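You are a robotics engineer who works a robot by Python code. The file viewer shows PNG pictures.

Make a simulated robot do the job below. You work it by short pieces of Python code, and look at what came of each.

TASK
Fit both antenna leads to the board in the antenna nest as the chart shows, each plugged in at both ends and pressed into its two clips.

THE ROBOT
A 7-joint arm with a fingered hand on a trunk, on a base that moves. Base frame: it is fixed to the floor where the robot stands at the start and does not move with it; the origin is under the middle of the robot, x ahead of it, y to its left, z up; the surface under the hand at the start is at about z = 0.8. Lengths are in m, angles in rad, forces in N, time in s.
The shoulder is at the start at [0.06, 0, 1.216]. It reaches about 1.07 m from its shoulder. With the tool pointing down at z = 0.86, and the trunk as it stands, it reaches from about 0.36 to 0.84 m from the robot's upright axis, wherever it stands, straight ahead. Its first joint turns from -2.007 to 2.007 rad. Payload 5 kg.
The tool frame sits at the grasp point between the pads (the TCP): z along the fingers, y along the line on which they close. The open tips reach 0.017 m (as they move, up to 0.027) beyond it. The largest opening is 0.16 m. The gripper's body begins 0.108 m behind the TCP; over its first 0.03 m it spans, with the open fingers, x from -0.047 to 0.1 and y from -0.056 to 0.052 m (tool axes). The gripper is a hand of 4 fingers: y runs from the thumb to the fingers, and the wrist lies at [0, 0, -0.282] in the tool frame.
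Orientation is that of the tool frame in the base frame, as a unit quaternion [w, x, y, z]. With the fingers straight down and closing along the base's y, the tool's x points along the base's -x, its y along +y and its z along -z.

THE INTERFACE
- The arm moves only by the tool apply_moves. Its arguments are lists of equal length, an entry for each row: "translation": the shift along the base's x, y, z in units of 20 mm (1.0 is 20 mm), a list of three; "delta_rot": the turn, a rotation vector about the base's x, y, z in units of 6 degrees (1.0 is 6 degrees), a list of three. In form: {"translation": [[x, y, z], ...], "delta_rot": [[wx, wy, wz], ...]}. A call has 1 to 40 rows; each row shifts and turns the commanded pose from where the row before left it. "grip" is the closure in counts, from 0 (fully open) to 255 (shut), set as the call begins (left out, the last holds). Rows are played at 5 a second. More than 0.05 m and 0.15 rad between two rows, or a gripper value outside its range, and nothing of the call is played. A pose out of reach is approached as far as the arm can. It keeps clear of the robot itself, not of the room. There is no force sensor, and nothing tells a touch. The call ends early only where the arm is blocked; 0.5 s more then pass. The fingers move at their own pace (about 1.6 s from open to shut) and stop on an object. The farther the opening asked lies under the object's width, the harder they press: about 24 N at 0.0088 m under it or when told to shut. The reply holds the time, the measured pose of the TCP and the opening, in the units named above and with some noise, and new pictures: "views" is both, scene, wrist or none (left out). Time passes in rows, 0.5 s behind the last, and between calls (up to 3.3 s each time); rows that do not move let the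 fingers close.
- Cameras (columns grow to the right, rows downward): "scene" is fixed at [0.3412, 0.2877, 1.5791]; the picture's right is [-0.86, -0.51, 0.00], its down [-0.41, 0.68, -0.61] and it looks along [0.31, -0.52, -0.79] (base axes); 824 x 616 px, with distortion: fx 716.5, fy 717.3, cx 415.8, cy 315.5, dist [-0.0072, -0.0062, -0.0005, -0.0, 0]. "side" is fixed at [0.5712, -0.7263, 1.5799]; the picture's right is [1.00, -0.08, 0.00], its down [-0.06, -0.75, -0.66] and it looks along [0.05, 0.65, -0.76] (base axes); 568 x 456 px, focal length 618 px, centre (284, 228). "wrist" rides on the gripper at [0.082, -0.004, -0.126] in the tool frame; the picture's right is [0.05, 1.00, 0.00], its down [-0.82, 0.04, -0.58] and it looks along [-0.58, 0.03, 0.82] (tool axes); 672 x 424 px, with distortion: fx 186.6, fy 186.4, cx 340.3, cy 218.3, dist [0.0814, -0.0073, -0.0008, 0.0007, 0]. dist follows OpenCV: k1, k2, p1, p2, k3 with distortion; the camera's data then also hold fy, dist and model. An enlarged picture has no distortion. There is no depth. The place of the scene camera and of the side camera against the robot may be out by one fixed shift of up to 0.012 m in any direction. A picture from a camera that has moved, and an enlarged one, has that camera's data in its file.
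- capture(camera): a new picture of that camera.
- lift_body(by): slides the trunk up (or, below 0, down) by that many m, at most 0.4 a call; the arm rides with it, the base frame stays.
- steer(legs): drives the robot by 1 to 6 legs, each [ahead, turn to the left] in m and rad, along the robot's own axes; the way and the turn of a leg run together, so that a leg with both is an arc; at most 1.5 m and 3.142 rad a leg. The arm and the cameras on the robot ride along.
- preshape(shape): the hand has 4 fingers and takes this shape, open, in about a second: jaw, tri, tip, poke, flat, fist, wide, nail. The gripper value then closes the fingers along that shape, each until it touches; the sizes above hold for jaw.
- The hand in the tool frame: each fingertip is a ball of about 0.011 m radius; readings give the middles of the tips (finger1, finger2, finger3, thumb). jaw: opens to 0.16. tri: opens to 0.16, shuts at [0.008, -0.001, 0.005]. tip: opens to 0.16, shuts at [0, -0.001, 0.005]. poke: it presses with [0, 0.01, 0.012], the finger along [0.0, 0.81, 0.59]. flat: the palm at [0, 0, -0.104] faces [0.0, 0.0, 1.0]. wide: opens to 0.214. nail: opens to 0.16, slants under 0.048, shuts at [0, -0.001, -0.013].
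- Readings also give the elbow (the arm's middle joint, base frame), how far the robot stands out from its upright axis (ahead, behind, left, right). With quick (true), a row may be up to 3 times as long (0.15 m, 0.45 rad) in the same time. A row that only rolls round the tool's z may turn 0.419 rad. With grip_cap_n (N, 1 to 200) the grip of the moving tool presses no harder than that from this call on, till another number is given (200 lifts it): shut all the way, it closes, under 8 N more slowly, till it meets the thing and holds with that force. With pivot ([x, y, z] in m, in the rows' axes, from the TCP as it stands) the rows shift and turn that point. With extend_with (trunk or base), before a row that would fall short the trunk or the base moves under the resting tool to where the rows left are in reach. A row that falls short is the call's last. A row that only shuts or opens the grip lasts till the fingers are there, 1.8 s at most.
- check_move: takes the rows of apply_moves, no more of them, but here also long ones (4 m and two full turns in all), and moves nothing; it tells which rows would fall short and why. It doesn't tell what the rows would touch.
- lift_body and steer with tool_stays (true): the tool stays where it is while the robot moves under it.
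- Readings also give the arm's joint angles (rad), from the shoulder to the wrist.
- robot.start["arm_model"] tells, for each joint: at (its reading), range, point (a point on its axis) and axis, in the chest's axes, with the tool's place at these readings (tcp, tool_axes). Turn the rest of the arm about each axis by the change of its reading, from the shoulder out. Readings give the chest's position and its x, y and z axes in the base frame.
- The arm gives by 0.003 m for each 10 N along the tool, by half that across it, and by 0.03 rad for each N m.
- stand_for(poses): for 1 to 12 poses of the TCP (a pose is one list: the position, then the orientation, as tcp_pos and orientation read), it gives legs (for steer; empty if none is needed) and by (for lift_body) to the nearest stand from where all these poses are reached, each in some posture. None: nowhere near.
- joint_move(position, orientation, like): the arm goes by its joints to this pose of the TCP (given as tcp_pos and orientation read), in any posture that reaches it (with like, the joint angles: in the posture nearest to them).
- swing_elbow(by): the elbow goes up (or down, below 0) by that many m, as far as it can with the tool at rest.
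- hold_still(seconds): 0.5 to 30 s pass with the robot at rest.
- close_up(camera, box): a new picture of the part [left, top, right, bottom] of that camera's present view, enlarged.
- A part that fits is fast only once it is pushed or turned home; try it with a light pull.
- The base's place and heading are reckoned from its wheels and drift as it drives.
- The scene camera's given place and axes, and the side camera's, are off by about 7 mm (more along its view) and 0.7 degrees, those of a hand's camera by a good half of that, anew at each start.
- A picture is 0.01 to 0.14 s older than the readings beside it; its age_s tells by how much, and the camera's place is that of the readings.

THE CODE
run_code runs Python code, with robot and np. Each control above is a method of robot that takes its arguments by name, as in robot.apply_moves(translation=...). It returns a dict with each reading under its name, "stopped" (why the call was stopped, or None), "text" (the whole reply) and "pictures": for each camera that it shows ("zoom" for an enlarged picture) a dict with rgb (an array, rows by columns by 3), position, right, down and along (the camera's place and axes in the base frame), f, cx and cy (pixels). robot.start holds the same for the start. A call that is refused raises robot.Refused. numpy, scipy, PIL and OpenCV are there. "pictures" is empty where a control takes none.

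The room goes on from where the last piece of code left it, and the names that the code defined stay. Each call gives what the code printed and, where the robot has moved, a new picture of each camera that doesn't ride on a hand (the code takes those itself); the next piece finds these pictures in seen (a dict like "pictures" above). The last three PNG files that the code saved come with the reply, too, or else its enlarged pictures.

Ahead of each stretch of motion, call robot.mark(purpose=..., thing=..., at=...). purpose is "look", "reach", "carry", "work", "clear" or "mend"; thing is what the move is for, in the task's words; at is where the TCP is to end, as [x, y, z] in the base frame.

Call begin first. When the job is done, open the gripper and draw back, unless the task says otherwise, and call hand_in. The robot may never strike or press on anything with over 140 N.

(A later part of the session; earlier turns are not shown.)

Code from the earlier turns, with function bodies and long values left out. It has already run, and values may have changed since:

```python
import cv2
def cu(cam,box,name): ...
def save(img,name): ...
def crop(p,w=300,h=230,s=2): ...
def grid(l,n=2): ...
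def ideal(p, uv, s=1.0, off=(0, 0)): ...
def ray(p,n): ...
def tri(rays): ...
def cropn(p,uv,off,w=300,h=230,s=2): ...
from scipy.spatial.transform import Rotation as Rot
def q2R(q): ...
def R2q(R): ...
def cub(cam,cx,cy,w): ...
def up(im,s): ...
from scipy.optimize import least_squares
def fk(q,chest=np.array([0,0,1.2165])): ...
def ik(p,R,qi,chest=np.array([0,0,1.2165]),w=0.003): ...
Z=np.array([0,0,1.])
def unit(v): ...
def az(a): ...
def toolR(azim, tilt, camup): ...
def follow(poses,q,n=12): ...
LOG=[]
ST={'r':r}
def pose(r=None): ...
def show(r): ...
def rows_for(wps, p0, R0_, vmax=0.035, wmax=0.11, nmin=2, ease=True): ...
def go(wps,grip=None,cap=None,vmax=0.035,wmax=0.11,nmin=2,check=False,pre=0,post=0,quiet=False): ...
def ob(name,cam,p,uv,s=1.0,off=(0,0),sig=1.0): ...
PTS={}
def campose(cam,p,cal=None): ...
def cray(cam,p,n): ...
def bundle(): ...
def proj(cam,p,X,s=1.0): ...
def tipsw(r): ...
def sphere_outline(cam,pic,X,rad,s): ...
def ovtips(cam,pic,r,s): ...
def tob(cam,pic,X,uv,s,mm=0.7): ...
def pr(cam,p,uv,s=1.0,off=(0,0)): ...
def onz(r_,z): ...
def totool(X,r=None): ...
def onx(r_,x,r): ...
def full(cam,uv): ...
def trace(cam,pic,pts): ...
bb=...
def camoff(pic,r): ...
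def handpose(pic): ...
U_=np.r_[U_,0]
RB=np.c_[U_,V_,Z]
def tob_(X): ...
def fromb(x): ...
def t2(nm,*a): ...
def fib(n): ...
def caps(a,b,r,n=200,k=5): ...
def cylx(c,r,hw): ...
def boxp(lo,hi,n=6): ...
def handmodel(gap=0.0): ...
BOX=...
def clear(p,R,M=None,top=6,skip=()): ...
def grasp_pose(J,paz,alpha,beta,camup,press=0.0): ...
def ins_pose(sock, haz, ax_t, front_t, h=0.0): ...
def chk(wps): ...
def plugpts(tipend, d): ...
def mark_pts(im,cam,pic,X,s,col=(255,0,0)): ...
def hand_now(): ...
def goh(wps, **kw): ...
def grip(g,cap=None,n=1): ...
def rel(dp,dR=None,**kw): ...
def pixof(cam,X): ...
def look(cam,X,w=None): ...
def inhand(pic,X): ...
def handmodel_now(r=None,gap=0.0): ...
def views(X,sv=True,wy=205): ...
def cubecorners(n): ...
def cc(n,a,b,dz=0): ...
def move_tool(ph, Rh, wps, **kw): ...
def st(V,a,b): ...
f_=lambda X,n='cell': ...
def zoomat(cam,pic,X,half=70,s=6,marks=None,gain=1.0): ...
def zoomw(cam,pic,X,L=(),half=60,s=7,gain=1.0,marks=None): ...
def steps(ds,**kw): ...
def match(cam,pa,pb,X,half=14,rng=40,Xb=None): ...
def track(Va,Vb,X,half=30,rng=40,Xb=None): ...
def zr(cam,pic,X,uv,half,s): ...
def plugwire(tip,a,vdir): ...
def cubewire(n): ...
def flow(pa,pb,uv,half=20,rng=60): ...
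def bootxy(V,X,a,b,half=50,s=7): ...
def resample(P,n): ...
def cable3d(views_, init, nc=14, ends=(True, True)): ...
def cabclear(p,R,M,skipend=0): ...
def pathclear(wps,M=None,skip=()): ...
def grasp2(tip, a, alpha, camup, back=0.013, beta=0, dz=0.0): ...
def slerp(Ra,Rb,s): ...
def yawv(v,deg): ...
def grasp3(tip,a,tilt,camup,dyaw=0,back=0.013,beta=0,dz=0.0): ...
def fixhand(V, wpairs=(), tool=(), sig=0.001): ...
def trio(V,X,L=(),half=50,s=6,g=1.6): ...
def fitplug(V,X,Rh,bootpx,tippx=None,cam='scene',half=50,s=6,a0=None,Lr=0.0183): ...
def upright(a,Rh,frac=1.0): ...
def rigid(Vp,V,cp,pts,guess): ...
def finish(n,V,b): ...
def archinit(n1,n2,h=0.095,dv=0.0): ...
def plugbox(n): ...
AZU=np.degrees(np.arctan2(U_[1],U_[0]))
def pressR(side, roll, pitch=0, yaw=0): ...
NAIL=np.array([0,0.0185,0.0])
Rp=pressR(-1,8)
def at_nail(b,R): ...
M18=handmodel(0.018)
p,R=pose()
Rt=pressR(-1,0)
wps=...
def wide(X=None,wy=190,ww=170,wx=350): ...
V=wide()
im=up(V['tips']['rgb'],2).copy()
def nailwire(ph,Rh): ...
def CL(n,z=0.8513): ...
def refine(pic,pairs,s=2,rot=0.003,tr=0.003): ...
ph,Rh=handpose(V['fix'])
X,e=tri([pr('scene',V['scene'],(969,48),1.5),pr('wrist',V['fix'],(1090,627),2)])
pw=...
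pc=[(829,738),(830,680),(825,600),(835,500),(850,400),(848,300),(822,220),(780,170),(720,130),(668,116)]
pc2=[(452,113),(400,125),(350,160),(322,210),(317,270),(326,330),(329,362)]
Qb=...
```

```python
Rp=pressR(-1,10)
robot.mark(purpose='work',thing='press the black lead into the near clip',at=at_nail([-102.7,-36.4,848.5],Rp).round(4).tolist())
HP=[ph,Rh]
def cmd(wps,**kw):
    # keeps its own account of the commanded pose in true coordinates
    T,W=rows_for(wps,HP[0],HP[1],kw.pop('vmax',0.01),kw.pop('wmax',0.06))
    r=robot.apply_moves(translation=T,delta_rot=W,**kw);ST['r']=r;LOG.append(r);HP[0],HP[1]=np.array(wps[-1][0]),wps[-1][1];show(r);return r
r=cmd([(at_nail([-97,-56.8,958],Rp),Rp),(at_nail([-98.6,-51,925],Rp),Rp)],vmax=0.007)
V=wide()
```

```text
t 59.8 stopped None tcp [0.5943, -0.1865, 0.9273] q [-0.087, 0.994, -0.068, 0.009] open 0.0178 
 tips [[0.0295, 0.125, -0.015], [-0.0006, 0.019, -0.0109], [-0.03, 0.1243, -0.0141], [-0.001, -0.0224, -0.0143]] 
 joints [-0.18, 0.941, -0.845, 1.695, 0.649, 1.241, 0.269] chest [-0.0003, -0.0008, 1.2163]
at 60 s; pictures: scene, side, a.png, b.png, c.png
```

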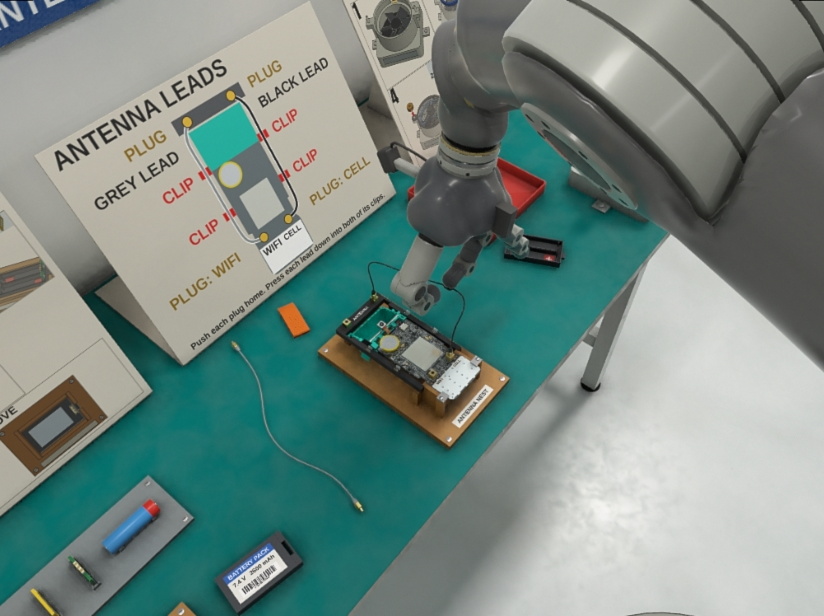

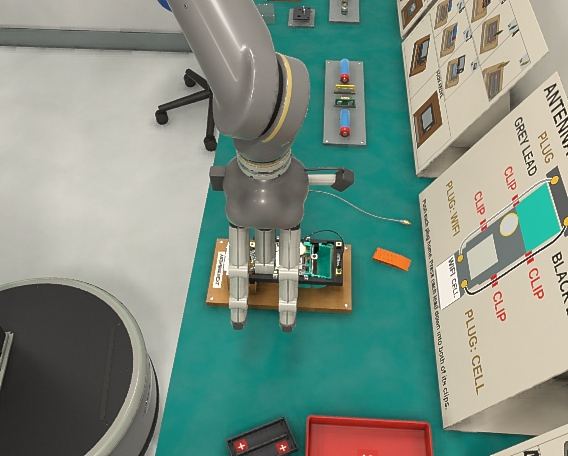

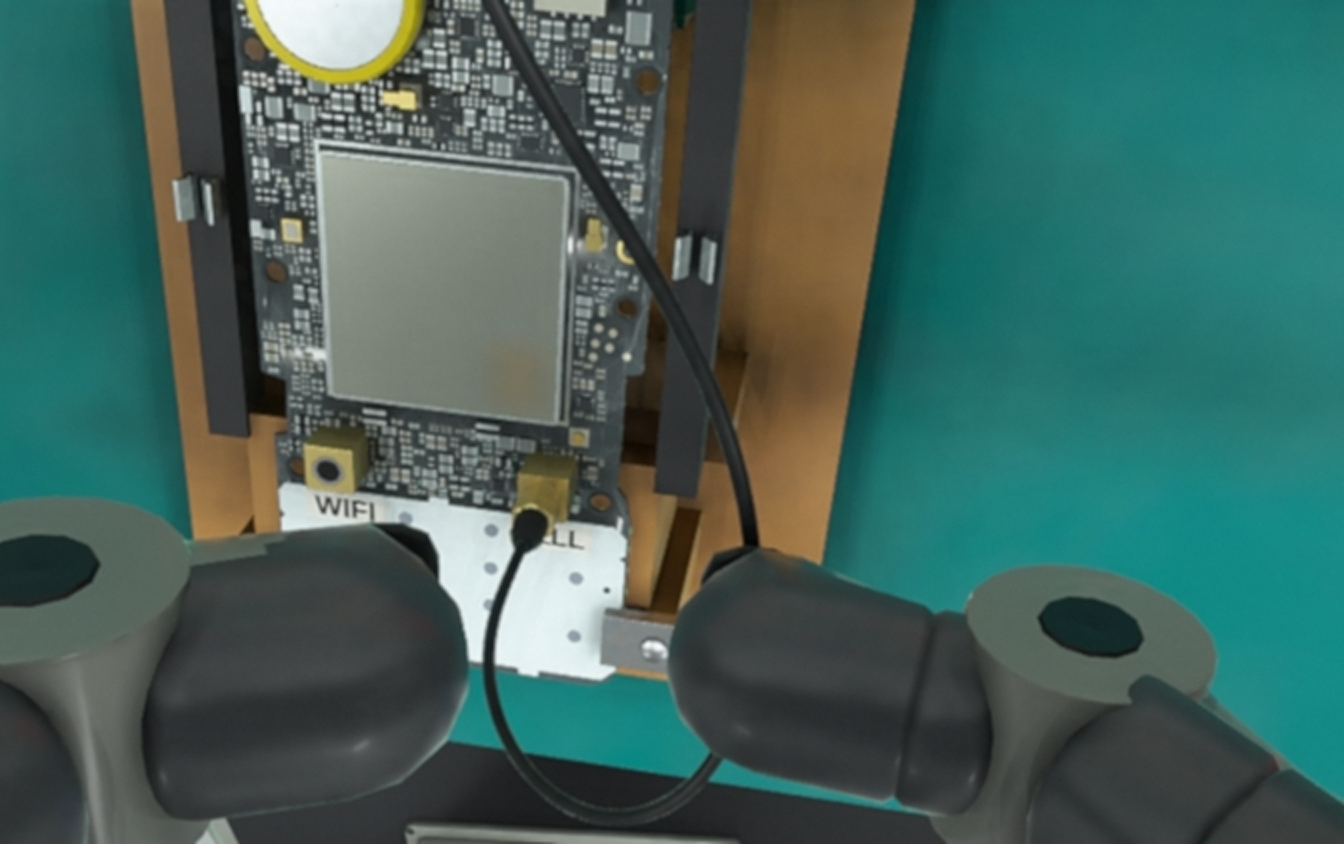

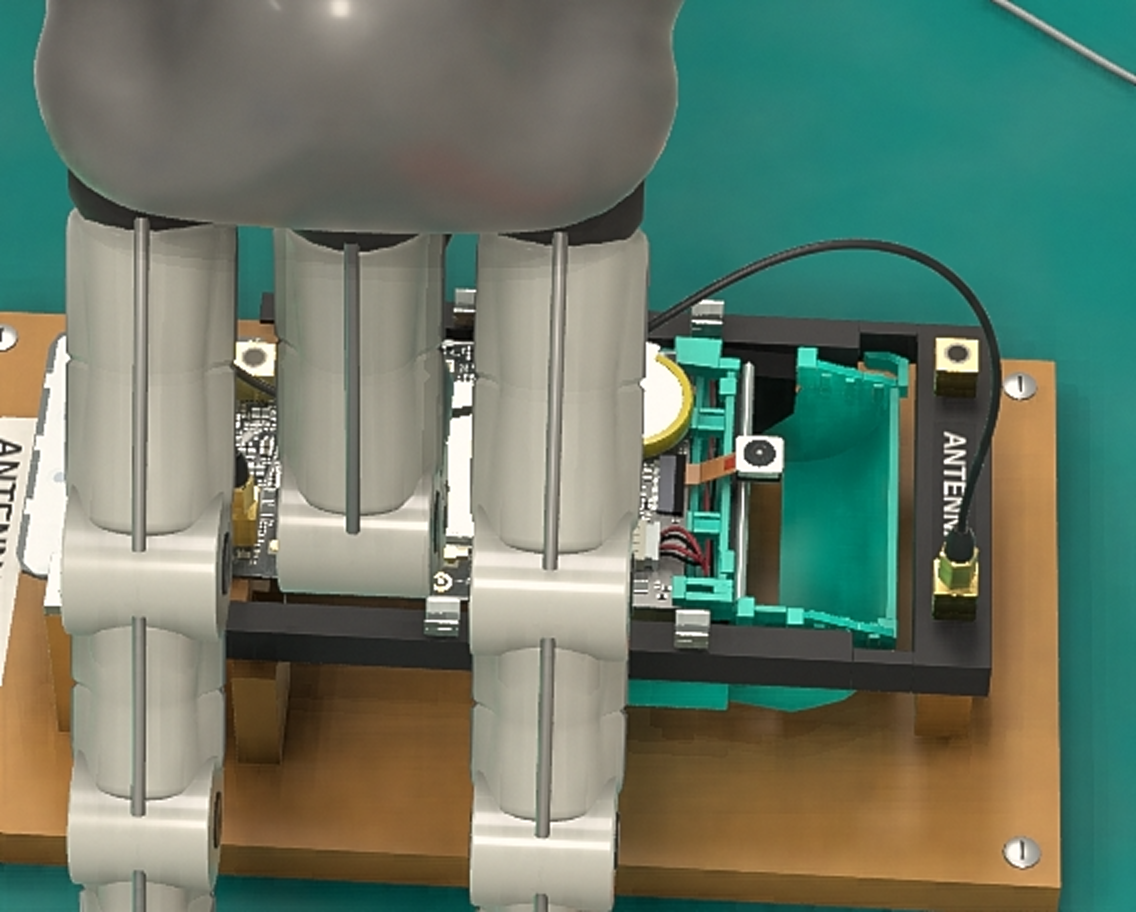

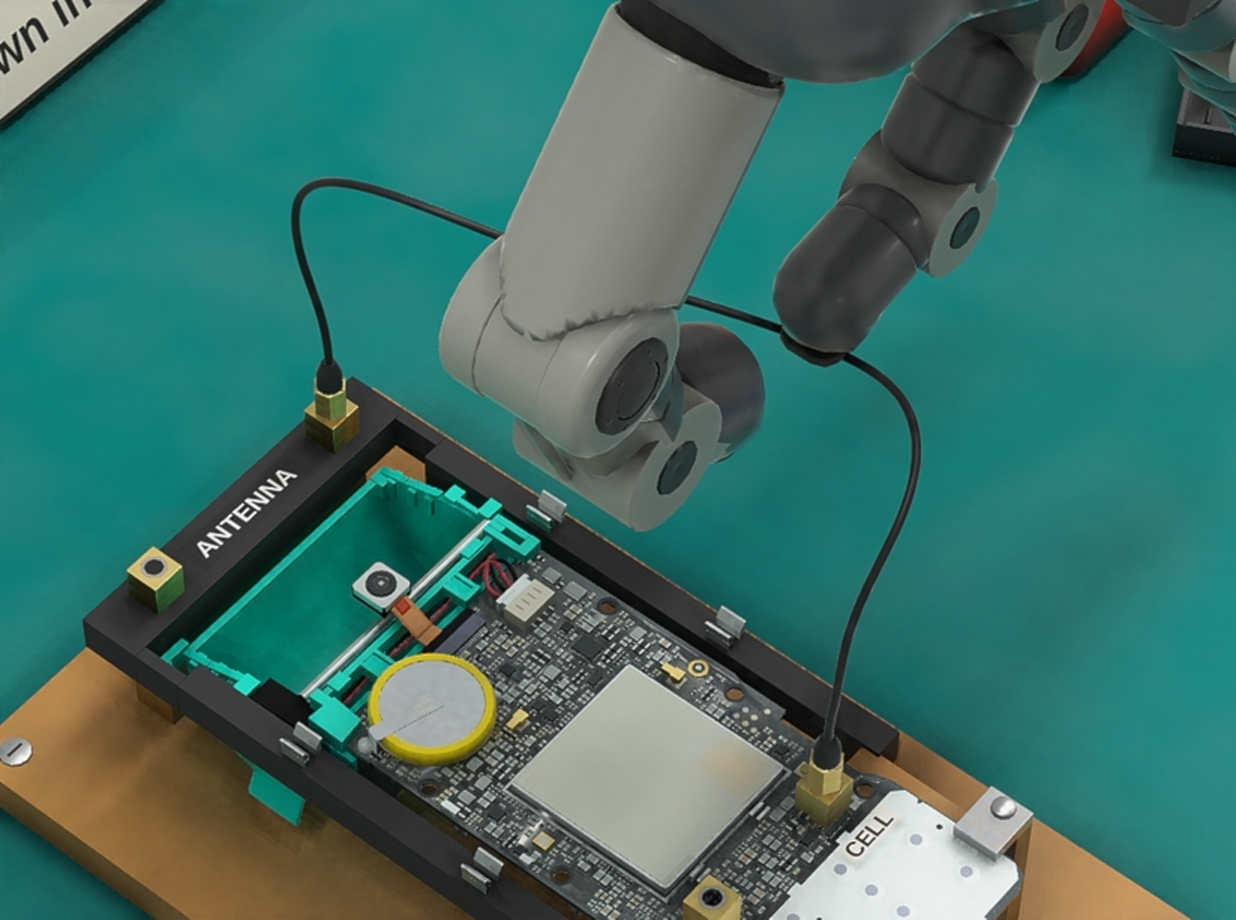

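```python
r=cmd([(at_nail([-100.5,-45,890],Rp),Rp)],vmax=0.007)
V=wide()
```

```text
t 61.6 stopped None tcp [0.5946, -0.1813, 0.8926] q [-0.086, 0.994, -0.066, 0.009] open 0.0178 
 tips [[0.0295, 0.125, -0.015], [-0.0006, 0.019, -0.0109], [-0.03, 0.1243, -0.0141], [-0.001, -0.0224, -0.0143]] 
 joints [-0.169, 0.988, -0.806, 1.7, 0.716, 1.183, 0.26] chest [-0.0002, -0.0008, 1.2163]
at 62 s; pictures: scene, side, a.png, b.png, c.png
```

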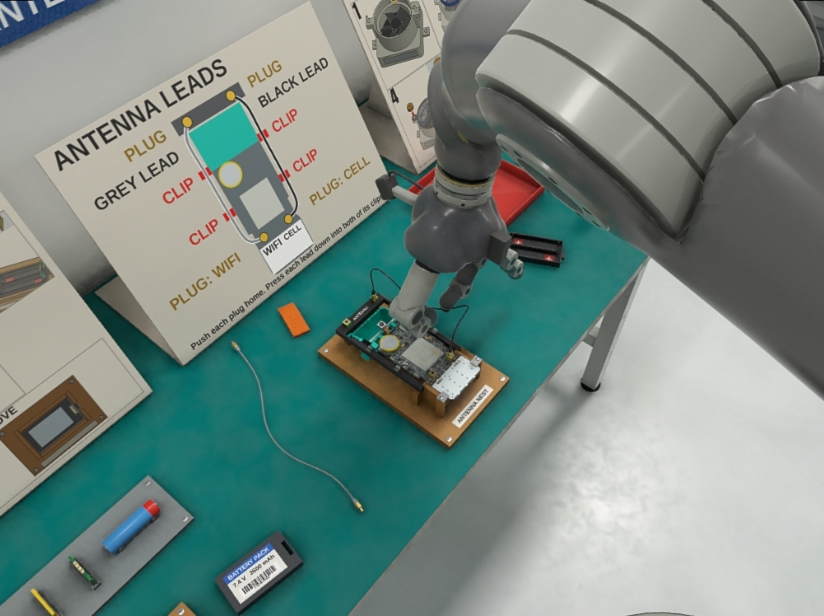

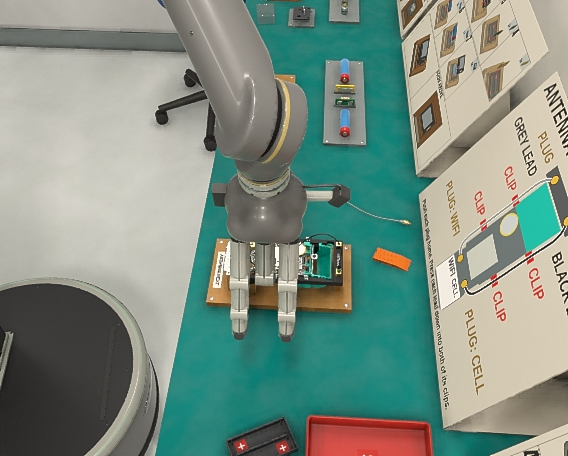

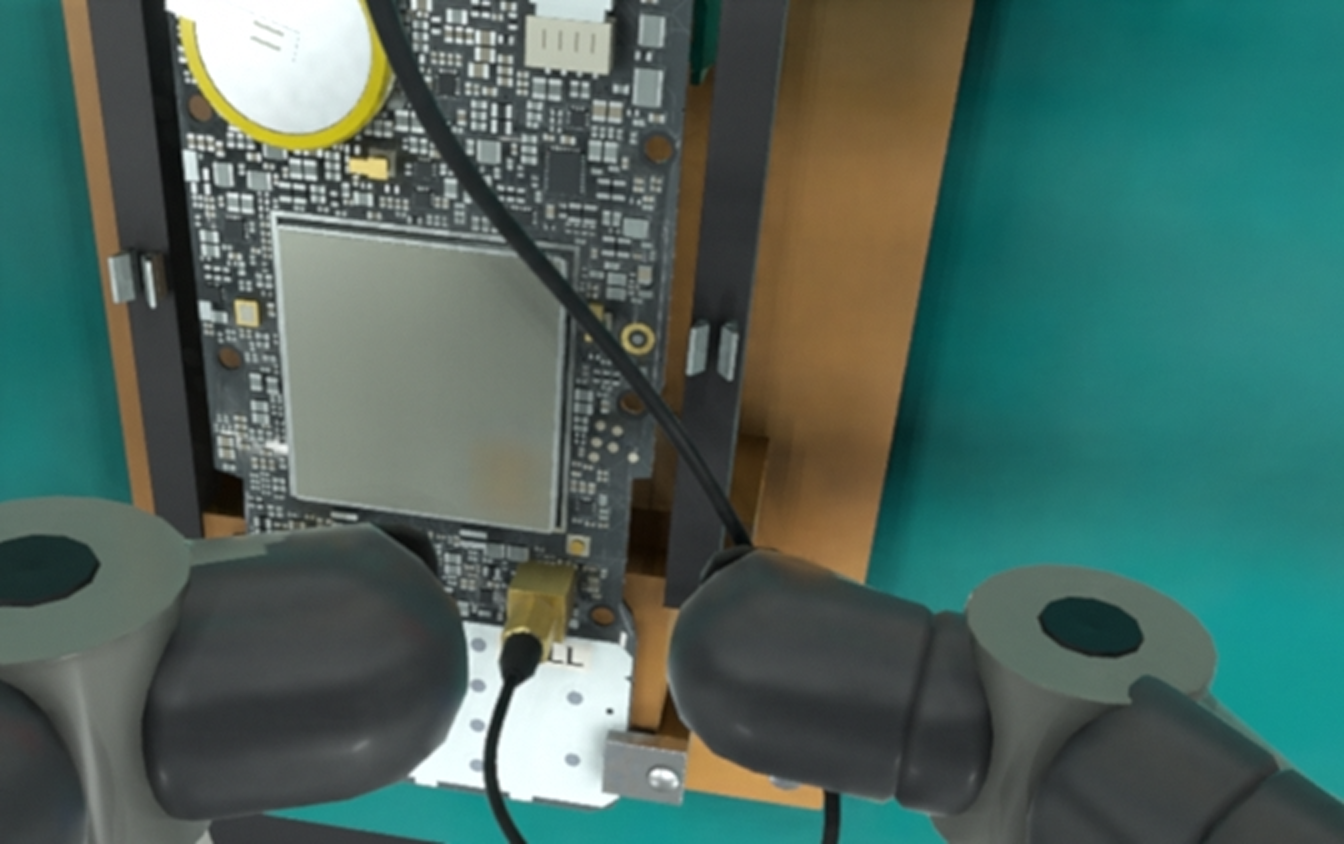

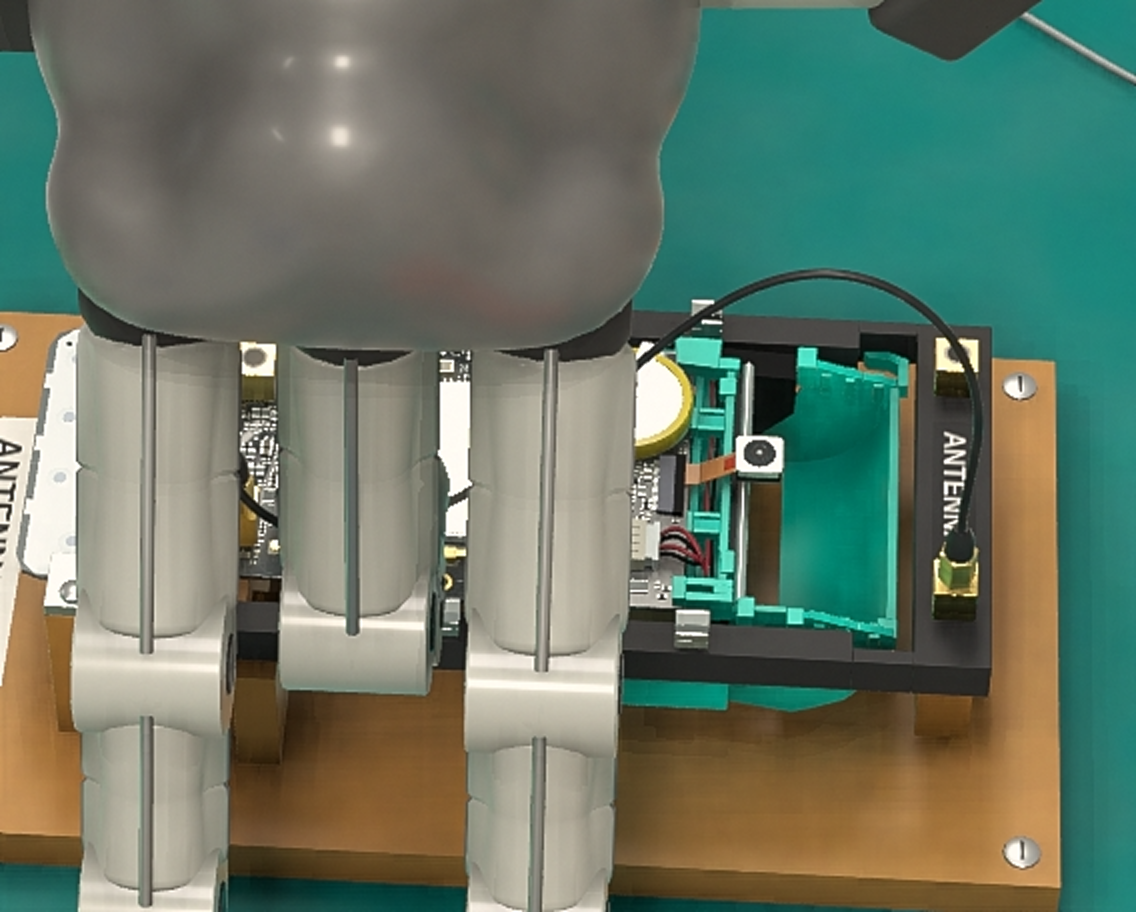

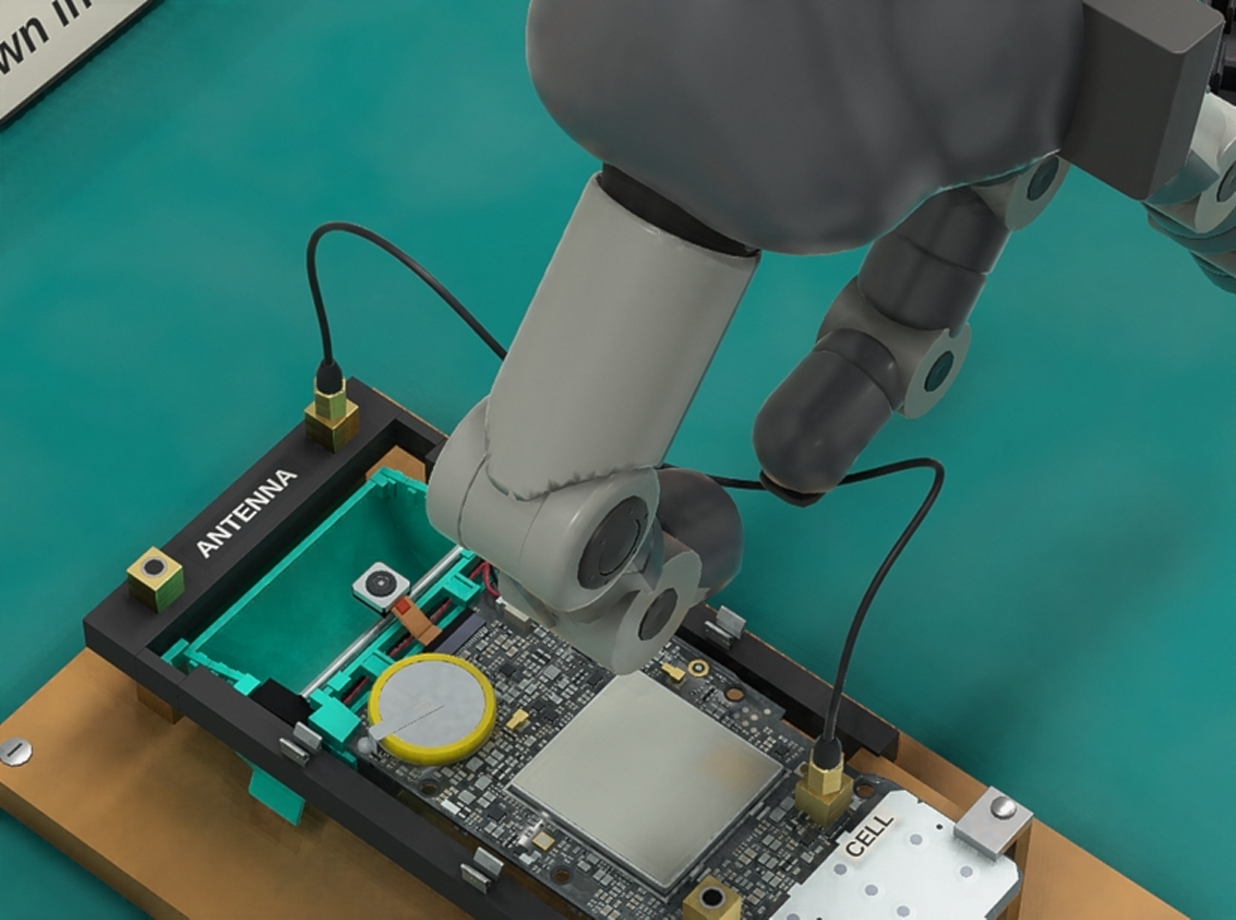

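```python
V['fix']=refine(V['tips'],[(PTS['clampB'],(663,778)),(PTS['ring'],(637,338)),(CL('clipB2'),(712,352)),(CL('clipG2'),(135,280)),(PTS['dot2'],(609,711)),(PTS['cell']+Z*0.0137,(517,668))])
ph,Rh=handpose(V['fix']);print('nail',(tob_(ph+Rh@NAIL)*1000).round(1),'cmd',(tob_(HP[0]+HP[1]@NAIL)*1000).round(1))
Wf=cub('wrist',336,212,420);Wf2=dict(Wf);Wf2.update({k:V['fix'][k] for k in('position','right','down','along')})
save(up(Wf['rgb'],2),'a')
vs=[('wrist',V['fix'],2,[(742,542),(705,478),(655,402),(590,325),(520,245),(455,160),(410,80),(380,5)]),('wrist',V['fix'],2,[(517,672),(498,720),(490,775),(500,820),(515,842)]),('wrist',V['fix'],2,[(832,795),(832,820),(830,842)]),
('scene',V['scene'],1.5,[(829,738),(838,680),(860,612),(900,548),(935,495),(937,467),(915,462),(880,470),(845,480)]),('scene',V['scene'],1.5,[(762,485),(735,484),(712,479)]),('scene',V['scene'],1.5,[(503,355),(455,302),(400,255),(350,229),(320,232),(310,265),(318,315),(329,362)]),
('side',V['side'],2,[(638,360),(690,320),(760,284),(825,273),(890,287),(945,328),(977,395),(976,465),(962,530)]),('side',V['side'],2,[(447,501),(458,497),(468,491)]),('side',V['side'],2,[(243,490),(258,510),(278,523)])]
init=[fromb(np.array(x)/1000) for x in [(-131,-17,869),(-137,-25,895),(-135,-50,905),(-118,-54,895),(-100,-45,888),(-80,-32,893),(-55,-18,915),(-25,-15,932),(0,-22,910),(0,-26,869)]]
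Qb,Lb=cable3d(vs,init,nc=18);print((tob_(Qb[::4])*1000).round(1))
```

```text
refine [-1.61  3.5   2.04  1.33 -0.11 -0.9 ] res [ 0.1 -0.8  0.3 -0.1 -0.1 -0.4  0.2  0.   0.6 -1.3 -1.2  2.7]
nail [-100.   -45.5  891.4] cmd [-100.5  -45.   890. ]
cable length 0.2722 rms 0.43
[[-131.   -16.9  869. ]
 [-132.   -16.4  879.8]
 [-131.7  -18.4  890.5]
 [-131.1  -23.3  900.1]
 [-131.5  -31.5  907.3]
 [-131.4  -41.4  911.6]
 [-127.8  -51.3  911. ]
 [-121.   -56.3  904.4]
 [-113.1  -54.3  897.4]
 [-104.8  -49.3  892.4]
 [ -96.   -43.7  889.5]
 [ -86.8  -37.9  889.4]
 [ -78.1  -32.2  892.6]
 [ -69.9  -27.   897.6]
 [ -62.1  -23.   903.9]
 [ -54.7  -20.6  911.5]
 [ -47.1  -19.   919.2]
 [ -38.2  -18.   925.3]
 [ -27.8  -17.9  928.4]
 [ -17.2  -18.4  926.8]
 [  -8.4  -19.5  920.5]
 [  -2.5  -21.3  911.7]
 [   0.7  -23.2  901.4]
 [   1.5  -24.5  890.7]
 [   0.9  -25.4  879.8]
 [  -0.   -26.1  869. ]]
at 62 s; pictures: a.png
```

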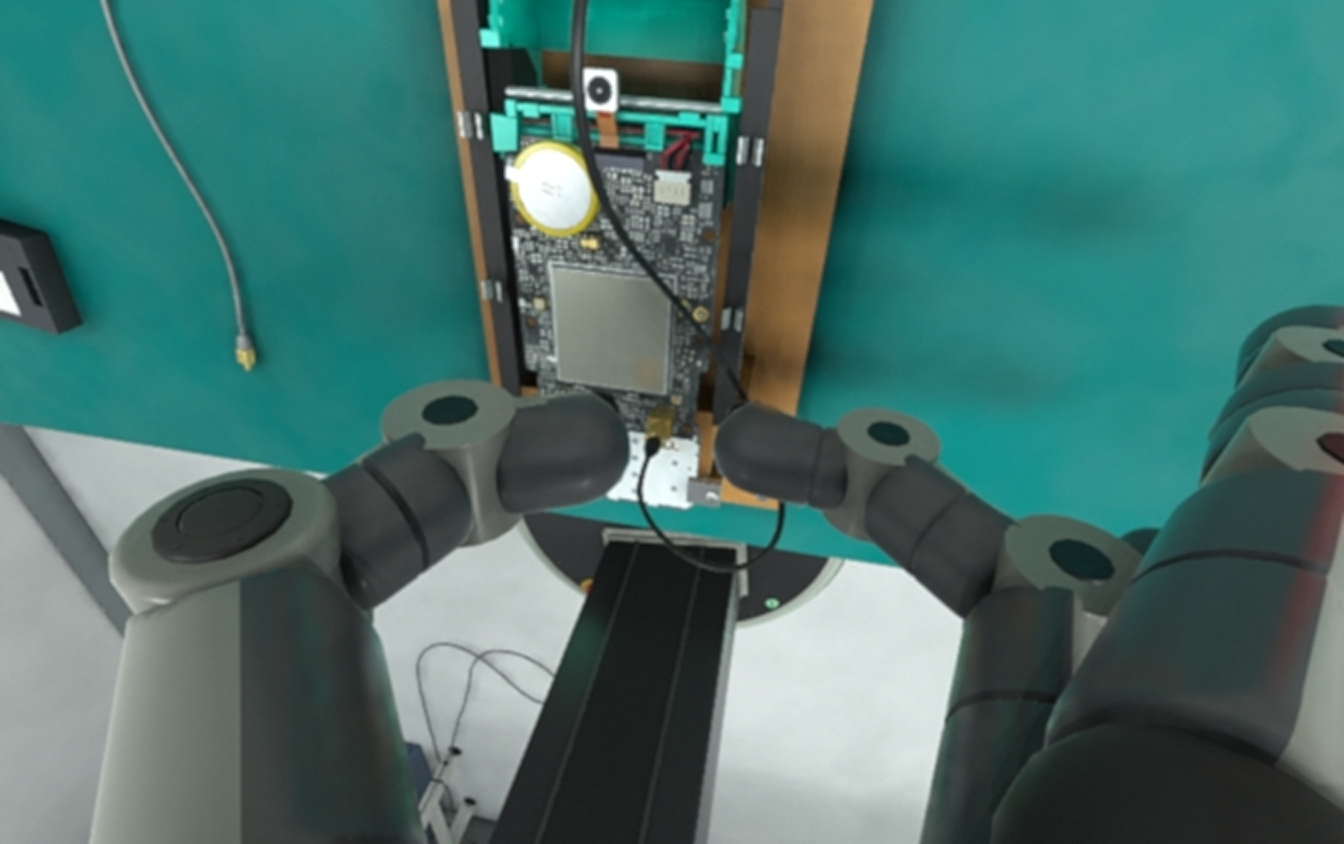

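```python
import time
from scipy.optimize import minimize
import scipy.sparse as sp
# discrete rod: unknowns are the turn vectors between neighbouring segments (material frame)
NS=36;LS=0.271/NS
def rod_fk(k,p0,R0_):
    E=Rot.from_rotvec(k.reshape(-1,3)).as_matrix();Rs=np.empty((NS+1,3,3));R=R0_
    for i in range(NS+1): R=R@E[i];Rs[i]=R
    P=np.vstack([p0,p0+np.cumsum(Rs[:NS,:,2]*LS,0)]);return P,Rs
def skew(v):
    v=np.atleast_2d(v);S=np.zeros((len(v),3,3));S[:,0,1]=-v[:,2];S[:,0,2]=v[:,1];S[:,1,0]=v[:,2];S[:,1,2]=-v[:,0];S[:,2,0]=-v[:,1];S[:,2,1]=v[:,0];return S
WL=np.r_[2,np.ones(NS-1),2]
def rod_solve(k,p0,R0_,p1,R1,k0,g,ct=0.77,pins=(),tang=(),iters=200):
    k=k.copy();Wt=(WL[:,None]*[1,1,ct]).ravel()/LS;lam=None
    for it in range(iters):
        P,Rs=rod_fk(k,p0,R0_);kk=k.reshape(-1,3);S=skew(kk);A=Rs@(np.eye(3)-S/2+S@S/6)  # world axes of each unknown
        def Jp(j): 
            J=-skew(P[j]-P[:NS+1])@A;J[j:]=0;return J.transpose(1,0,2).reshape(3,-1)
        C=[P[-1]-p1,Rot.from_matrix(Rs[-1]@R1.T).as_rotvec()*0.05];J=[Jp(NS),A.transpose(1,0,2).reshape(3,-1)*0.05]
        for j,X,M in pins: M=np.array(M,float);C.append(M@(P[j]-X));J.append(M@Jp(j))
        C=np.concatenate(C);J=np.vstack(J)
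        m=np.cumsum(P[::-1],0)[::-1]-P*np.arange(NS+1,0,-1)[:,None]
        gr=Wt*(k-k0)+g*LS*np.einsum('ni,nij->nj',np.cross(m,Z),A).ravel()
        Wi=1/(Wt*2.5);lam=np.linalg.solve((J*Wi)@J.T+1e-12*np.eye(len(C)),C*0.7-J@(Wi*gr));d=-Wi*(gr+J.T@lam)
        k+=d*min(1,0.08/np.abs(d).max())
        if np.abs(d).max()<2e-5: break
    return k,rod_fk(k,p0,R0_)[0],lam
def frame(t,m): t=unit(t);m=unit(m-t*(t@m));return np.c_[m,np.cross(t,m),t]
def k_from(P,R0_,R1=None,turns=0):
    P,_=resample(P,NS+1);R=R0_;k=[]
    T=list(np.diff(P,axis=0))+[R1[:,2] if R1 is not None else P[-1]-P[-2]]
    for t in T:
        t=R.T@unit(t);v=np.cross([0,0,1],t);v=v/(np.linalg.norm(v)+1e-12)*np.arccos(np.clip(t[2],-1,1));k.append(v);R=R@Rot.from_rotvec(v).as_matrix()
    return np.array(k),R
bb0=np.vstack([PTS['bB_boot'],bb[1:-1],PTS['bA_boot']]);bb0[:,2]=0.8015
k0b,_=k_from(bb0,frame(PTS['bB_boot']-PTS['bB_tip'],Z));print('rest curvature 1/m',(k0b[:,0]/LS).round(0))
ARCH=np.array([[-131,-17,869],[-131,-17,883],[-128,-19,896],[-123,-23,908],[-120,-30,919],[-116,-37,930],[-111,-45,940],[-103,-52,948],[-92,-57,953],[-78,-59,956],[-65,-58,957],[-52,-54,955],[-40,-48,953],[-28,-42,949],[-18,-37,943],[-9,-32,934],[-3,-29,922],[1,-27,910],[2,-27,896],[1,-27,883],[0,-26,869]])/1000
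ARCH,_=resample(ARCH,NS+1);PRESS,_=resample(tob_(Qb[::2]),NS+1)
Ez=np.array([0,0,1.])
def setup(P,a0,tw):
    R0_=frame(Ez,az(a0));k,Rn=k_from(P,R0_,frame(-Ez,az(0)));k[:,2]=np.radians(tw)/(NS+1)
    # keep the shape: turn the bending vectors with the added twist
    ang=-np.cumsum(k[:,2]);kx,ky=k[:,0].copy(),k[:,1].copy();k[:,0]=np.cos(ang)*kx-np.sin(ang)*ky;k[:,1]=np.sin(ang)*kx+np.cos(ang)*ky
    R1=Rn@Rot.from_rotvec([0,0,np.radians(tw)]).as_matrix();return k.ravel(),R0_,R1
t0=time.time()
k,R0_,R1=setup(ARCH,179,0);print('untwisted end azimuth of the top side',np.degrees(np.arctan2(R1[1,0],R1[0,0])))
k,P,lam=rod_solve(k,ARCH[0],R0_,ARCH[-1],R1,0*k,0);print(time.time()-t0,(P[::4]*1000).round(0))
```

```text
rest curvature 1/m [-10.  -2.  -3.  -5.  -7.  -9. -10.  -7.  -4.  -1.   2.   4.   6.   8.   9.  10.  11.  12.  13.  14.  14.  10.   5.  -0.  -4.  -6.  -6.  -6.  -7.  -6.  -5.
  -5.  -4.  -3.  -3.  -2.  -0.]
untwisted end azimuth of the top side -3.6478121756415196
0.03913378715515137 [[-131.  -17.  869.]
 [-130.  -17.  899.]
 [-122.  -18.  928.]
 [-106.  -19.  953.]
 [ -80.  -21.  968.]
 [ -51.  -23.  968.]
 [ -25.  -24.  953.]
 [  -9.  -25.  928.]
 [  -1.  -26.  899.]
 [  -0.  -26.  869.]]
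at 62 s; pictures: none, as the robot has not moved
```

```python
def sim(par,k0,P,pins=(),k=None,iters=300):
    a0,tw,g,cs,ct=par
    kk,R0_,_=setup(P,a0,tw);_,_,R1=setup(ARCH,a0,tw)
    if k is None:
        _,_,Rx=setup(P,a0,0);_,_,Ra=setup(ARCH,a0,0);d=np.degrees(Rot.from_matrix(Rx.T@Ra).as_rotvec()[2]);kk,_,_=setup(P,a0,tw+d)
    else: kk=k
    return rod_solve(kk,ARCH[0],R0_,ARCH[-1],R1,cs*k0.ravel(),g*1000,ct,pins,iters=iters)
def resid(par):
    _,P1,_=sim(par,k0b,ARCH,iters=150);_,P2,_=sim(par,k0b,PRESS,[(13,PRESS[13],np.eye(3))],iters=150)
    return np.r_[(P1-ARCH).ravel(),(P2-PRESS).ravel()]*1000
best=[]
for a0 in (149,209):
  for cs in (0.0,1.0):
    s=least_squares(lambda x:np.r_[resid([x[0],x[1],x[2],x[3],x[4]]),(x[0]-a0)/5,(x[3]-cs)/0.05,(x[4]-0.77)/0.1],[a0,110,2,cs,0.77],diff_step=None,x_scale=[10,10,1,.2,.2],jac='3-point',max_nfev=12,bounds=([0,-300,0,-.5,.1],[360,400,30,1.5,3])) if False else None
    def F_(x): return np.r_[resid(x),(x[0]-a0)/5,(x[3]-cs)/0.05,(x[4]-0.77)/0.1]
    x=np.array([a0,110,2,cs,0.77]);h=np.array([3,5,.2,.05,.05])
    for it in range(6):
        f0=F_(x);J=np.array([(F_(x+h*e)-f0) for e in np.eye(5)]).T;d=np.linalg.solve(J.T@J+0.3*np.eye(5),-J.T@f0);x=x+np.clip(d,-8,8)*h;x[2]=max(x[2],0)
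    print(x.round(2),'rms mm',np.sqrt(np.mean(resid(x)**2)*3).round(2),time.time()-t0);best.append(x)
```

```text
[214.76  72.74   1.36   1.03   0.63] rms mm 3.09 28.937949895858765
[210.32  86.08   0.92   1.2    0.69] rms mm 2.96 34.38882565498352
[223.94  61.62   1.46   1.02   0.6 ] rms mm 3.04 41.25085473060608
[220.7   69.23   1.08   1.13   0.59] rms mm 2.96 47.325425148010254
at 62 s; pictures: none, as the robot has not moved
```

```python
parB=np.array([212,80,1.1,1.1,0.66])
kP,P2,lam=sim(parB,k0b,PRESS,[(13,PRESS[13],np.eye(3))])
def ang(P,j): t=P[j+1]-P[j-1];return round(float(np.degrees(np.arctan2(t[1],t[0])))),round(float(np.degrees(np.arcsin(unit(t)[2]))))
print('now model',ang(P2,13),ang(P2,15),'measured',ang(PRESS,13),ang(PRESS,15),'force dir',unit(lam[6:9]))
def push(par,k0,k,j,X0,X1,n=6,extra=()):
    for s in np.linspace(0,1,n+1)[1:]: k,P,lam=sim(par,k0,ARCH,[(j,X0+(X1-X0)*s,np.eye(3))]+list(extra),k=k,iters=120)
    return k,P,lam
for X1 in ([-108,-36.4,848],[-98,-36.4,848],[-88,-36.4,848],[-108,-20,848],[-108,-55,848]):
    k,P,lam=push(parB,k0b,kP,13,PRESS[13],np.array(X1)/1000);print(X1,ang(P,13),ang(P,14),ang(P,15),'F',lam[6:9].round(0),(P[[6,14,15,16,21,28]]*1000).round(0).tolist())
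kA,PA,_=sim(parB,k0b,ARCH)
for j in (12,14,16,18,20,22,24):
  for du in (-10,0,10):
    X1=np.array([-69.5+(j-18)*7.53+du,-36.4,848])/1000
    k,P,lam=push(parB,k0b,kA,j,PA[j],X1,8);print(j,(X1*1000).round(0),'yaw,pitch',ang(P,j),'F',lam[6:9].round(0),'loops v',(P[[6,30],1]*1000).round(0))
```

```text
now model (25, -24) (31, -3) measured (32, -21) (32, -2) force dir [ 0.4554 -0.7962  0.3984]
[-108, -36.4, 848] (68, -38) (60, -27) (54, -15) F [ 636. -632.  -20.] [[-120.0, -44.0, 892.0], [-105.0, -31.0, 844.0], [-101.0, -25.0, 841.0], [-97.0, -19.0, 840.0], [-71.0, -2.0, 858.0], [-39.0, -10.0, 897.0]]
[-98, -36.4, 848] (66, -42) (61, -30) (57, -17) F [ 537. -412.  102.] [[-114.0, -42.0, 892.0], [-95.0, -31.0, 844.0], [-92.0, -25.0, 841.0], [-87.0, -19.0, 839.0], [-65.0, 2.0, 857.0], [-36.0, -6.0, 898.0]]
[-88, -36.4, 848] (59, -44) (59, -32) (58, -18) F [ 333. -203.  235.] [[-110.0, -39.0, 891.0], [-85.0, -31.0, 843.0], [-81.0, -26.0, 840.0], [-77.0, -19.0, 839.0], [-58.0, 4.0, 857.0], [-32.0, -2.0, 899.0]]
[-108, -20, 848] (80, -26) (69, -17) (59, -7) F [1025. -599.  -95.] [[-114.0, -42.0, 889.0], [-106.0, -13.0, 845.0], [-103.0, -7.0, 844.0], [-99.0, -1.0, 843.0], [-71.0, 13.0, 861.0], [-37.0, -4.0, 897.0]]
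[-108, -55, 848] (39, -51) (38, -37) (37, -23) F [ 216. -565.  199.] [[-123.0, -46.0, 893.0], [-104.0, -52.0, 843.0], [-99.0, -48.0, 839.0], [-93.0, -43.0, 837.0], [-68.0, -25.0, 854.0], [-40.0, -21.0, 897.0]]
12 [-125.  -36.  848.] yaw,pitch (66, -39) F [  604. -1074.   -73.] loops v [-47. -20.]
12 [-115.  -36.  848.] yaw,pitch (72, -43) F [ 719. -842.   -5.] loops v [-46. -16.]
12 [-105.  -36.  848.] yaw,pitch (71, -48) F [ 682. -577.  129.] loops v [-43. -13.]
14 [-110.  -36.  848.] yaw,pitch (62, -28) F [ 583. -644.  -87.] loops v [-45. -18.]
14 [-100.  -36.  848.] yaw,pitch (64, -31) F [ 514. -454.    7.] loops v [-43. -14.]
14 [-90. -36. 848.] yaw,pitch (61, -34) F [ 368. -272.  112.] loops v [-41. -12.]
16 [-95. -36. 848.] yaw,pitch (58, -10) F [ 400. -416.   10.] loops v [-43. -17.]
16 [-85. -36. 848.] yaw,pitch (60, -11) F [ 250. -275.   79.] loops v [-42. -14.]
16 [-75. -36. 848.] yaw,pitch (59, -13) F [  65. -139.  144.] loops v [-40. -12.]
18 [-80. -36. 848.] yaw,pitch (57, 11) F [ 168. -300.  138.] loops v [-43. -17.]
18 [-70. -36. 848.] yaw,pitch (60, 11) F [ -38. -185.  177.] loops v [-42. -15.]
18 [-60. -36. 848.] yaw,pitch (62, 9) F [-261.  -62.  209.] loops v [-41. -12.]
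20 [-64. -36. 848.] yaw,pitch (61, 33) F [-134. -213.  284.] loops v [-43. -18.]
20 [-54. -36. 848.] yaw,pitch (68, 31) F [-412. -102.  289.] loops v [-42. -15.]
20 [-44. -36. 848.] yaw,pitch (73, 27) F [-701.   38.  282.] loops v [-40. -12.]
22 [-49. -36. 848.] yaw,pitch (75, 48) F [-625. -111.  432.] loops v [-43. -19.]
22 [-39. -36. 848.] yaw,pitch (85, 43) F [-1012.    28.   377.] loops v [-41. -16.]
22 [-29. -36. 848.] yaw,pitch (90, 32) F [-1372.   245.   292.] loops v [-38. -12.]
24 [-34. -36. 848.] yaw,pitch (93, 52) F [-1456.    -1.   504.] loops v [-41. -20.]
24 [-24. -36. 848.] yaw,pitch (100, 38) F [-1921.   262.   320.] loops v [-39. -16.]
24 [-14. -36. 848.] yaw,pitch (99, 18) F [-2130.   727.   121.] loops v [-36. -10.]
at 62 s; pictures: none, as the robot has not moved
```

```python
def route(par,k0,k,j,pts,n=4,verbose=True):
    X0=rod_fk(k,ARCH[0],setup(ARCH,par[0],0)[1])[0][j]
    for X1 in pts:
        X1=np.array(X1)/1000;k,P,lam=push(par,k0,k,j,X0,X1,n);X0=X1
        if verbose: print('  ',j,(X1*1000).round(0),'yaw,pitch',ang(P,j),'F',lam[6:9].round(0),'loops',(P[[7,29]]*1000).round(0).tolist(),'zmin %.0f'%(P[:,2].min()*1000))
    return k,P,lam
for j in (14,18):
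    u=-69.5+(j-18)*7.53
    print('inward first');route(parB,k0b,kA,j,[[u,-20,940],[u,15,910],[u,30,875],[u,25,850],[u,0,849],[u,-20,849],[u,-36,849]])
    print('outward first');route(parB,k0b,kA,j,[[u,-80,930],[u,-100,890],[u,-100,850],[u,-70,849],[u,-50,849],[u,-36,849]])
print('twist sweep')
for tw in (-80,-40,0,40,80):
    par=parB.copy();par[1]=tw;k,P,_=sim(par,k0b,ARCH);print(tw,(P[18]*1000).round(0))
    route(par,k0b,k,18,[[-70,-38,890],[-70,-36,849]])
```

```text
inward first
   14 [-100.  -20.  940.] yaw,pitch (5, 1) F [ 557. -180. 1245.] loops [[-143.0, -18.0, 919.0], [0.0, -22.0, 921.0]] zmin 869
   14 [-100.   15.  910.] yaw,pitch (39, -29) F [956. 664. 941.] loops [[-135.0, -16.0, 919.0], [-8.0, -4.0, 913.0]] zmin 869
   14 [-100.   30.  875.] yaw,pitch (32, -46) F [994. 728. 515.] loops [[-121.0, 1.0, 911.0], [-16.0, 3.0, 902.0]] zmin 865
   14 [-100.   25.  850.] yaw,pitch (28, -53) F [1110.  501.  492.] loops [[-110.0, 6.0, 897.0], [-23.0, 4.0, 894.0]] zmin 840
   14 [-100.    0.  849.] yaw,pitch (80, -18) F [1210. -241.   60.] loops [[-101.0, -32.0, 886.0], [-27.0, -2.0, 898.0]] zmin 847
   14 [-100.  -20.  849.] yaw,pitch (75, -23) F [ 835. -405.  -58.] loops [[-109.0, -44.0, 890.0], [-29.0, -7.0, 901.0]] zmin 846
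   14 [-100.  -36.  849.] yaw,pitch (64, -31) F [ 532. -459.  -16.] loops [[-115.0, -48.0, 892.0], [-30.0, -11.0, 901.0]] zmin 844
outward first
   14 [-100.  -80.  930.] yaw,pitch (-31, 9) F [ 95.  63. 165.] loops [[-127.0, -39.0, 914.0], [-9.0, -41.0, 918.0]] zmin 869
   14 [-100. -100.  890.] yaw,pitch (-36, -3) F [-61. 926. 365.] loops [[-122.0, -54.0, 898.0], [-16.0, -50.0, 909.0]] zmin 869
   14 [-100. -100.  850.] yaw,pitch (-35, -15) F [-300. 2293. 1705.] loops [[-119.0, -60.0, 876.0], [-25.0, -55.0, 896.0]] zmin 849
   14 [-100.  -70.  849.] yaw,pitch (-10, -34) F [  72. -694.  414.] loops [[-123.0, -53.0, 891.0], [-23.0, -49.0, 903.0]] zmin 844
   14 [-100.  -50.  849.] yaw,pitch (49, -38) F [ 264. -449.   96.] loops [[-118.0, -50.0, 893.0], [-31.0, -16.0, 902.0]] zmin 843
   14 [-100.  -36.  849.] yaw,pitch (64, -31) F [ 532. -459.  -16.] loops [[-115.0, -48.0, 892.0], [-30.0, -11.0, 901.0]] zmin 844
inward first
   18 [-70. -20. 940.] yaw,pitch (22, -5) F [ 258. -147.  862.] loops [[-138.0, -23.0, 920.0], [1.0, -16.0, 920.0]] zmin 869
   18 [-70.  15. 910.] yaw,pitch (29, -14) F [485. 356. 732.] loops [[-133.0, -19.0, 921.0], [-1.0, -2.0, 913.0]] zmin 869
   18 [-70.  30. 875.] yaw,pitch (17, -16) F [597. 560. 443.] loops [[-122.0, -8.0, 917.0], [-8.0, 5.0, 904.0]] zmin 869
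   18 [-70.  25. 850.] yaw,pitch (49, 19) F [ 668. -142.  291.] loops [[-97.0, -25.0, 894.0], [-20.0, 4.0, 899.0]] zmin 848
   18 [-70.   0. 849.] yaw,pitch (62, 18) F [ 373. -126.  149.] loops [[-103.0, -38.0, 895.0], [-23.0, -2.0, 902.0]] zmin 848
   18 [-70. -20. 849.] yaw,pitch (64, 13) F [ 155. -155.  124.] loops [[-109.0, -45.0, 896.0], [-25.0, -7.0, 903.0]] zmin 848
   18 [-70. -36. 849.] yaw,pitch (61, 11) F [ -30. -188.  164.] loops [[-113.0, -48.0, 897.0], [-28.0, -12.0, 904.0]] zmin 849
outward first
   18 [-70. -80. 930.] yaw,pitch (9, 3) F [  19. -234.  363.] loops [[-129.0, -37.0, 916.0], [-6.0, -38.0, 919.0]] zmin 869
   18 [ -70. -100.  890.] yaw,pitch (4, 6) F [-86.  49. 380.] loops [[-123.0, -49.0, 905.0], [-13.0, -51.0, 910.0]] zmin 869
   18 [ -70. -100.  850.] yaw,pitch (1, 5) F [-161.  548.  900.] loops [[-116.0, -55.0, 890.0], [-21.0, -58.0, 895.0]] zmin 850
   18 [-70. -70. 849.] yaw,pitch (18, 18) F [-250. -495.  375.] loops [[-121.0, -53.0, 894.0], [-23.0, -43.0, 906.0]] zmin 848
   18 [-70. -50. 849.] yaw,pitch (53, 11) F [-196. -231.  238.] loops [[-116.0, -50.0, 896.0], [-29.0, -19.0, 905.0]] zmin 849
   18 [-70. -36. 849.] yaw,pitch (61, 11) F [ -30. -188.  164.] loops [[-113.0, -48.0, 897.0], [-28.0, -12.0, 904.0]] zmin 849
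twist sweep
-80 [-65. -65. 961.]
   18 [-70. -38. 890.] yaw,pitch (43, 24) F [  269. -1003.   507.] loops [[-131.0, -44.0, 909.0], [-9.0, -16.0, 918.0]] zmin 869
   18 [-70. -36. 849.] yaw,pitch (1, 14) F [  244. -1241.  -118.] loops [[-120.0, -49.0, 897.0], [-19.0, -49.0, 904.0]] zmin 848
-40 [-66. -69. 957.]
   18 [-70. -38. 890.] yaw,pitch (47, 22) F [ 215. -853.  446.] loops [[-130.0, -44.0, 910.0], [-9.0, -16.0, 918.0]] zmin 869
   18 [-70. -36. 849.] yaw,pitch (29, 31) F [ -44. -821.  119.] loops [[-117.0, -51.0, 892.0], [-24.0, -31.0, 910.0]] zmin 845
0 [-66. -69. 956.]
   18 [-70. -38. 890.] yaw,pitch (52, 18) F [ 172. -696.  393.] loops [[-129.0, -44.0, 910.0], [-10.0, -15.0, 918.0]] zmin 869
   18 [-70. -36. 849.] yaw,pitch (48, 25) F [ -90. -524.  172.] loops [[-115.0, -50.0, 894.0], [-26.0, -21.0, 908.0]] zmin 847
40 [-67. -65. 956.]
   18 [-70. -38. 890.] yaw,pitch (55, 15) F [ 147. -540.  344.] loops [[-129.0, -43.0, 910.0], [-11.0, -14.0, 917.0]] zmin 869
   18 [-70. -36. 849.] yaw,pitch (56, 17) F [ -64. -340.  169.] loops [[-114.0, -49.0, 895.0], [-27.0, -16.0, 906.0]] zmin 848
80 [-66. -58. 958.]
   18 [-70. -38. 890.] yaw,pitch (58, 11) F [ 141. -391.  300.] loops [[-128.0, -43.0, 911.0], [-11.0, -13.0, 916.0]] zmin 869
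   18 [-70. -36. 849.] yaw,pitch (60, 11) F [ -19. -194.  163.] loops [[-113.0, -48.0, 897.0], [-28.0, -12.0, 904.0]] zmin 849
at 62 s; pictures: none, as the robot has not moved
```

```python
import inspect
W=wide()
```

```text
at 62 s; pictures: a.png, b.png, c.png
```

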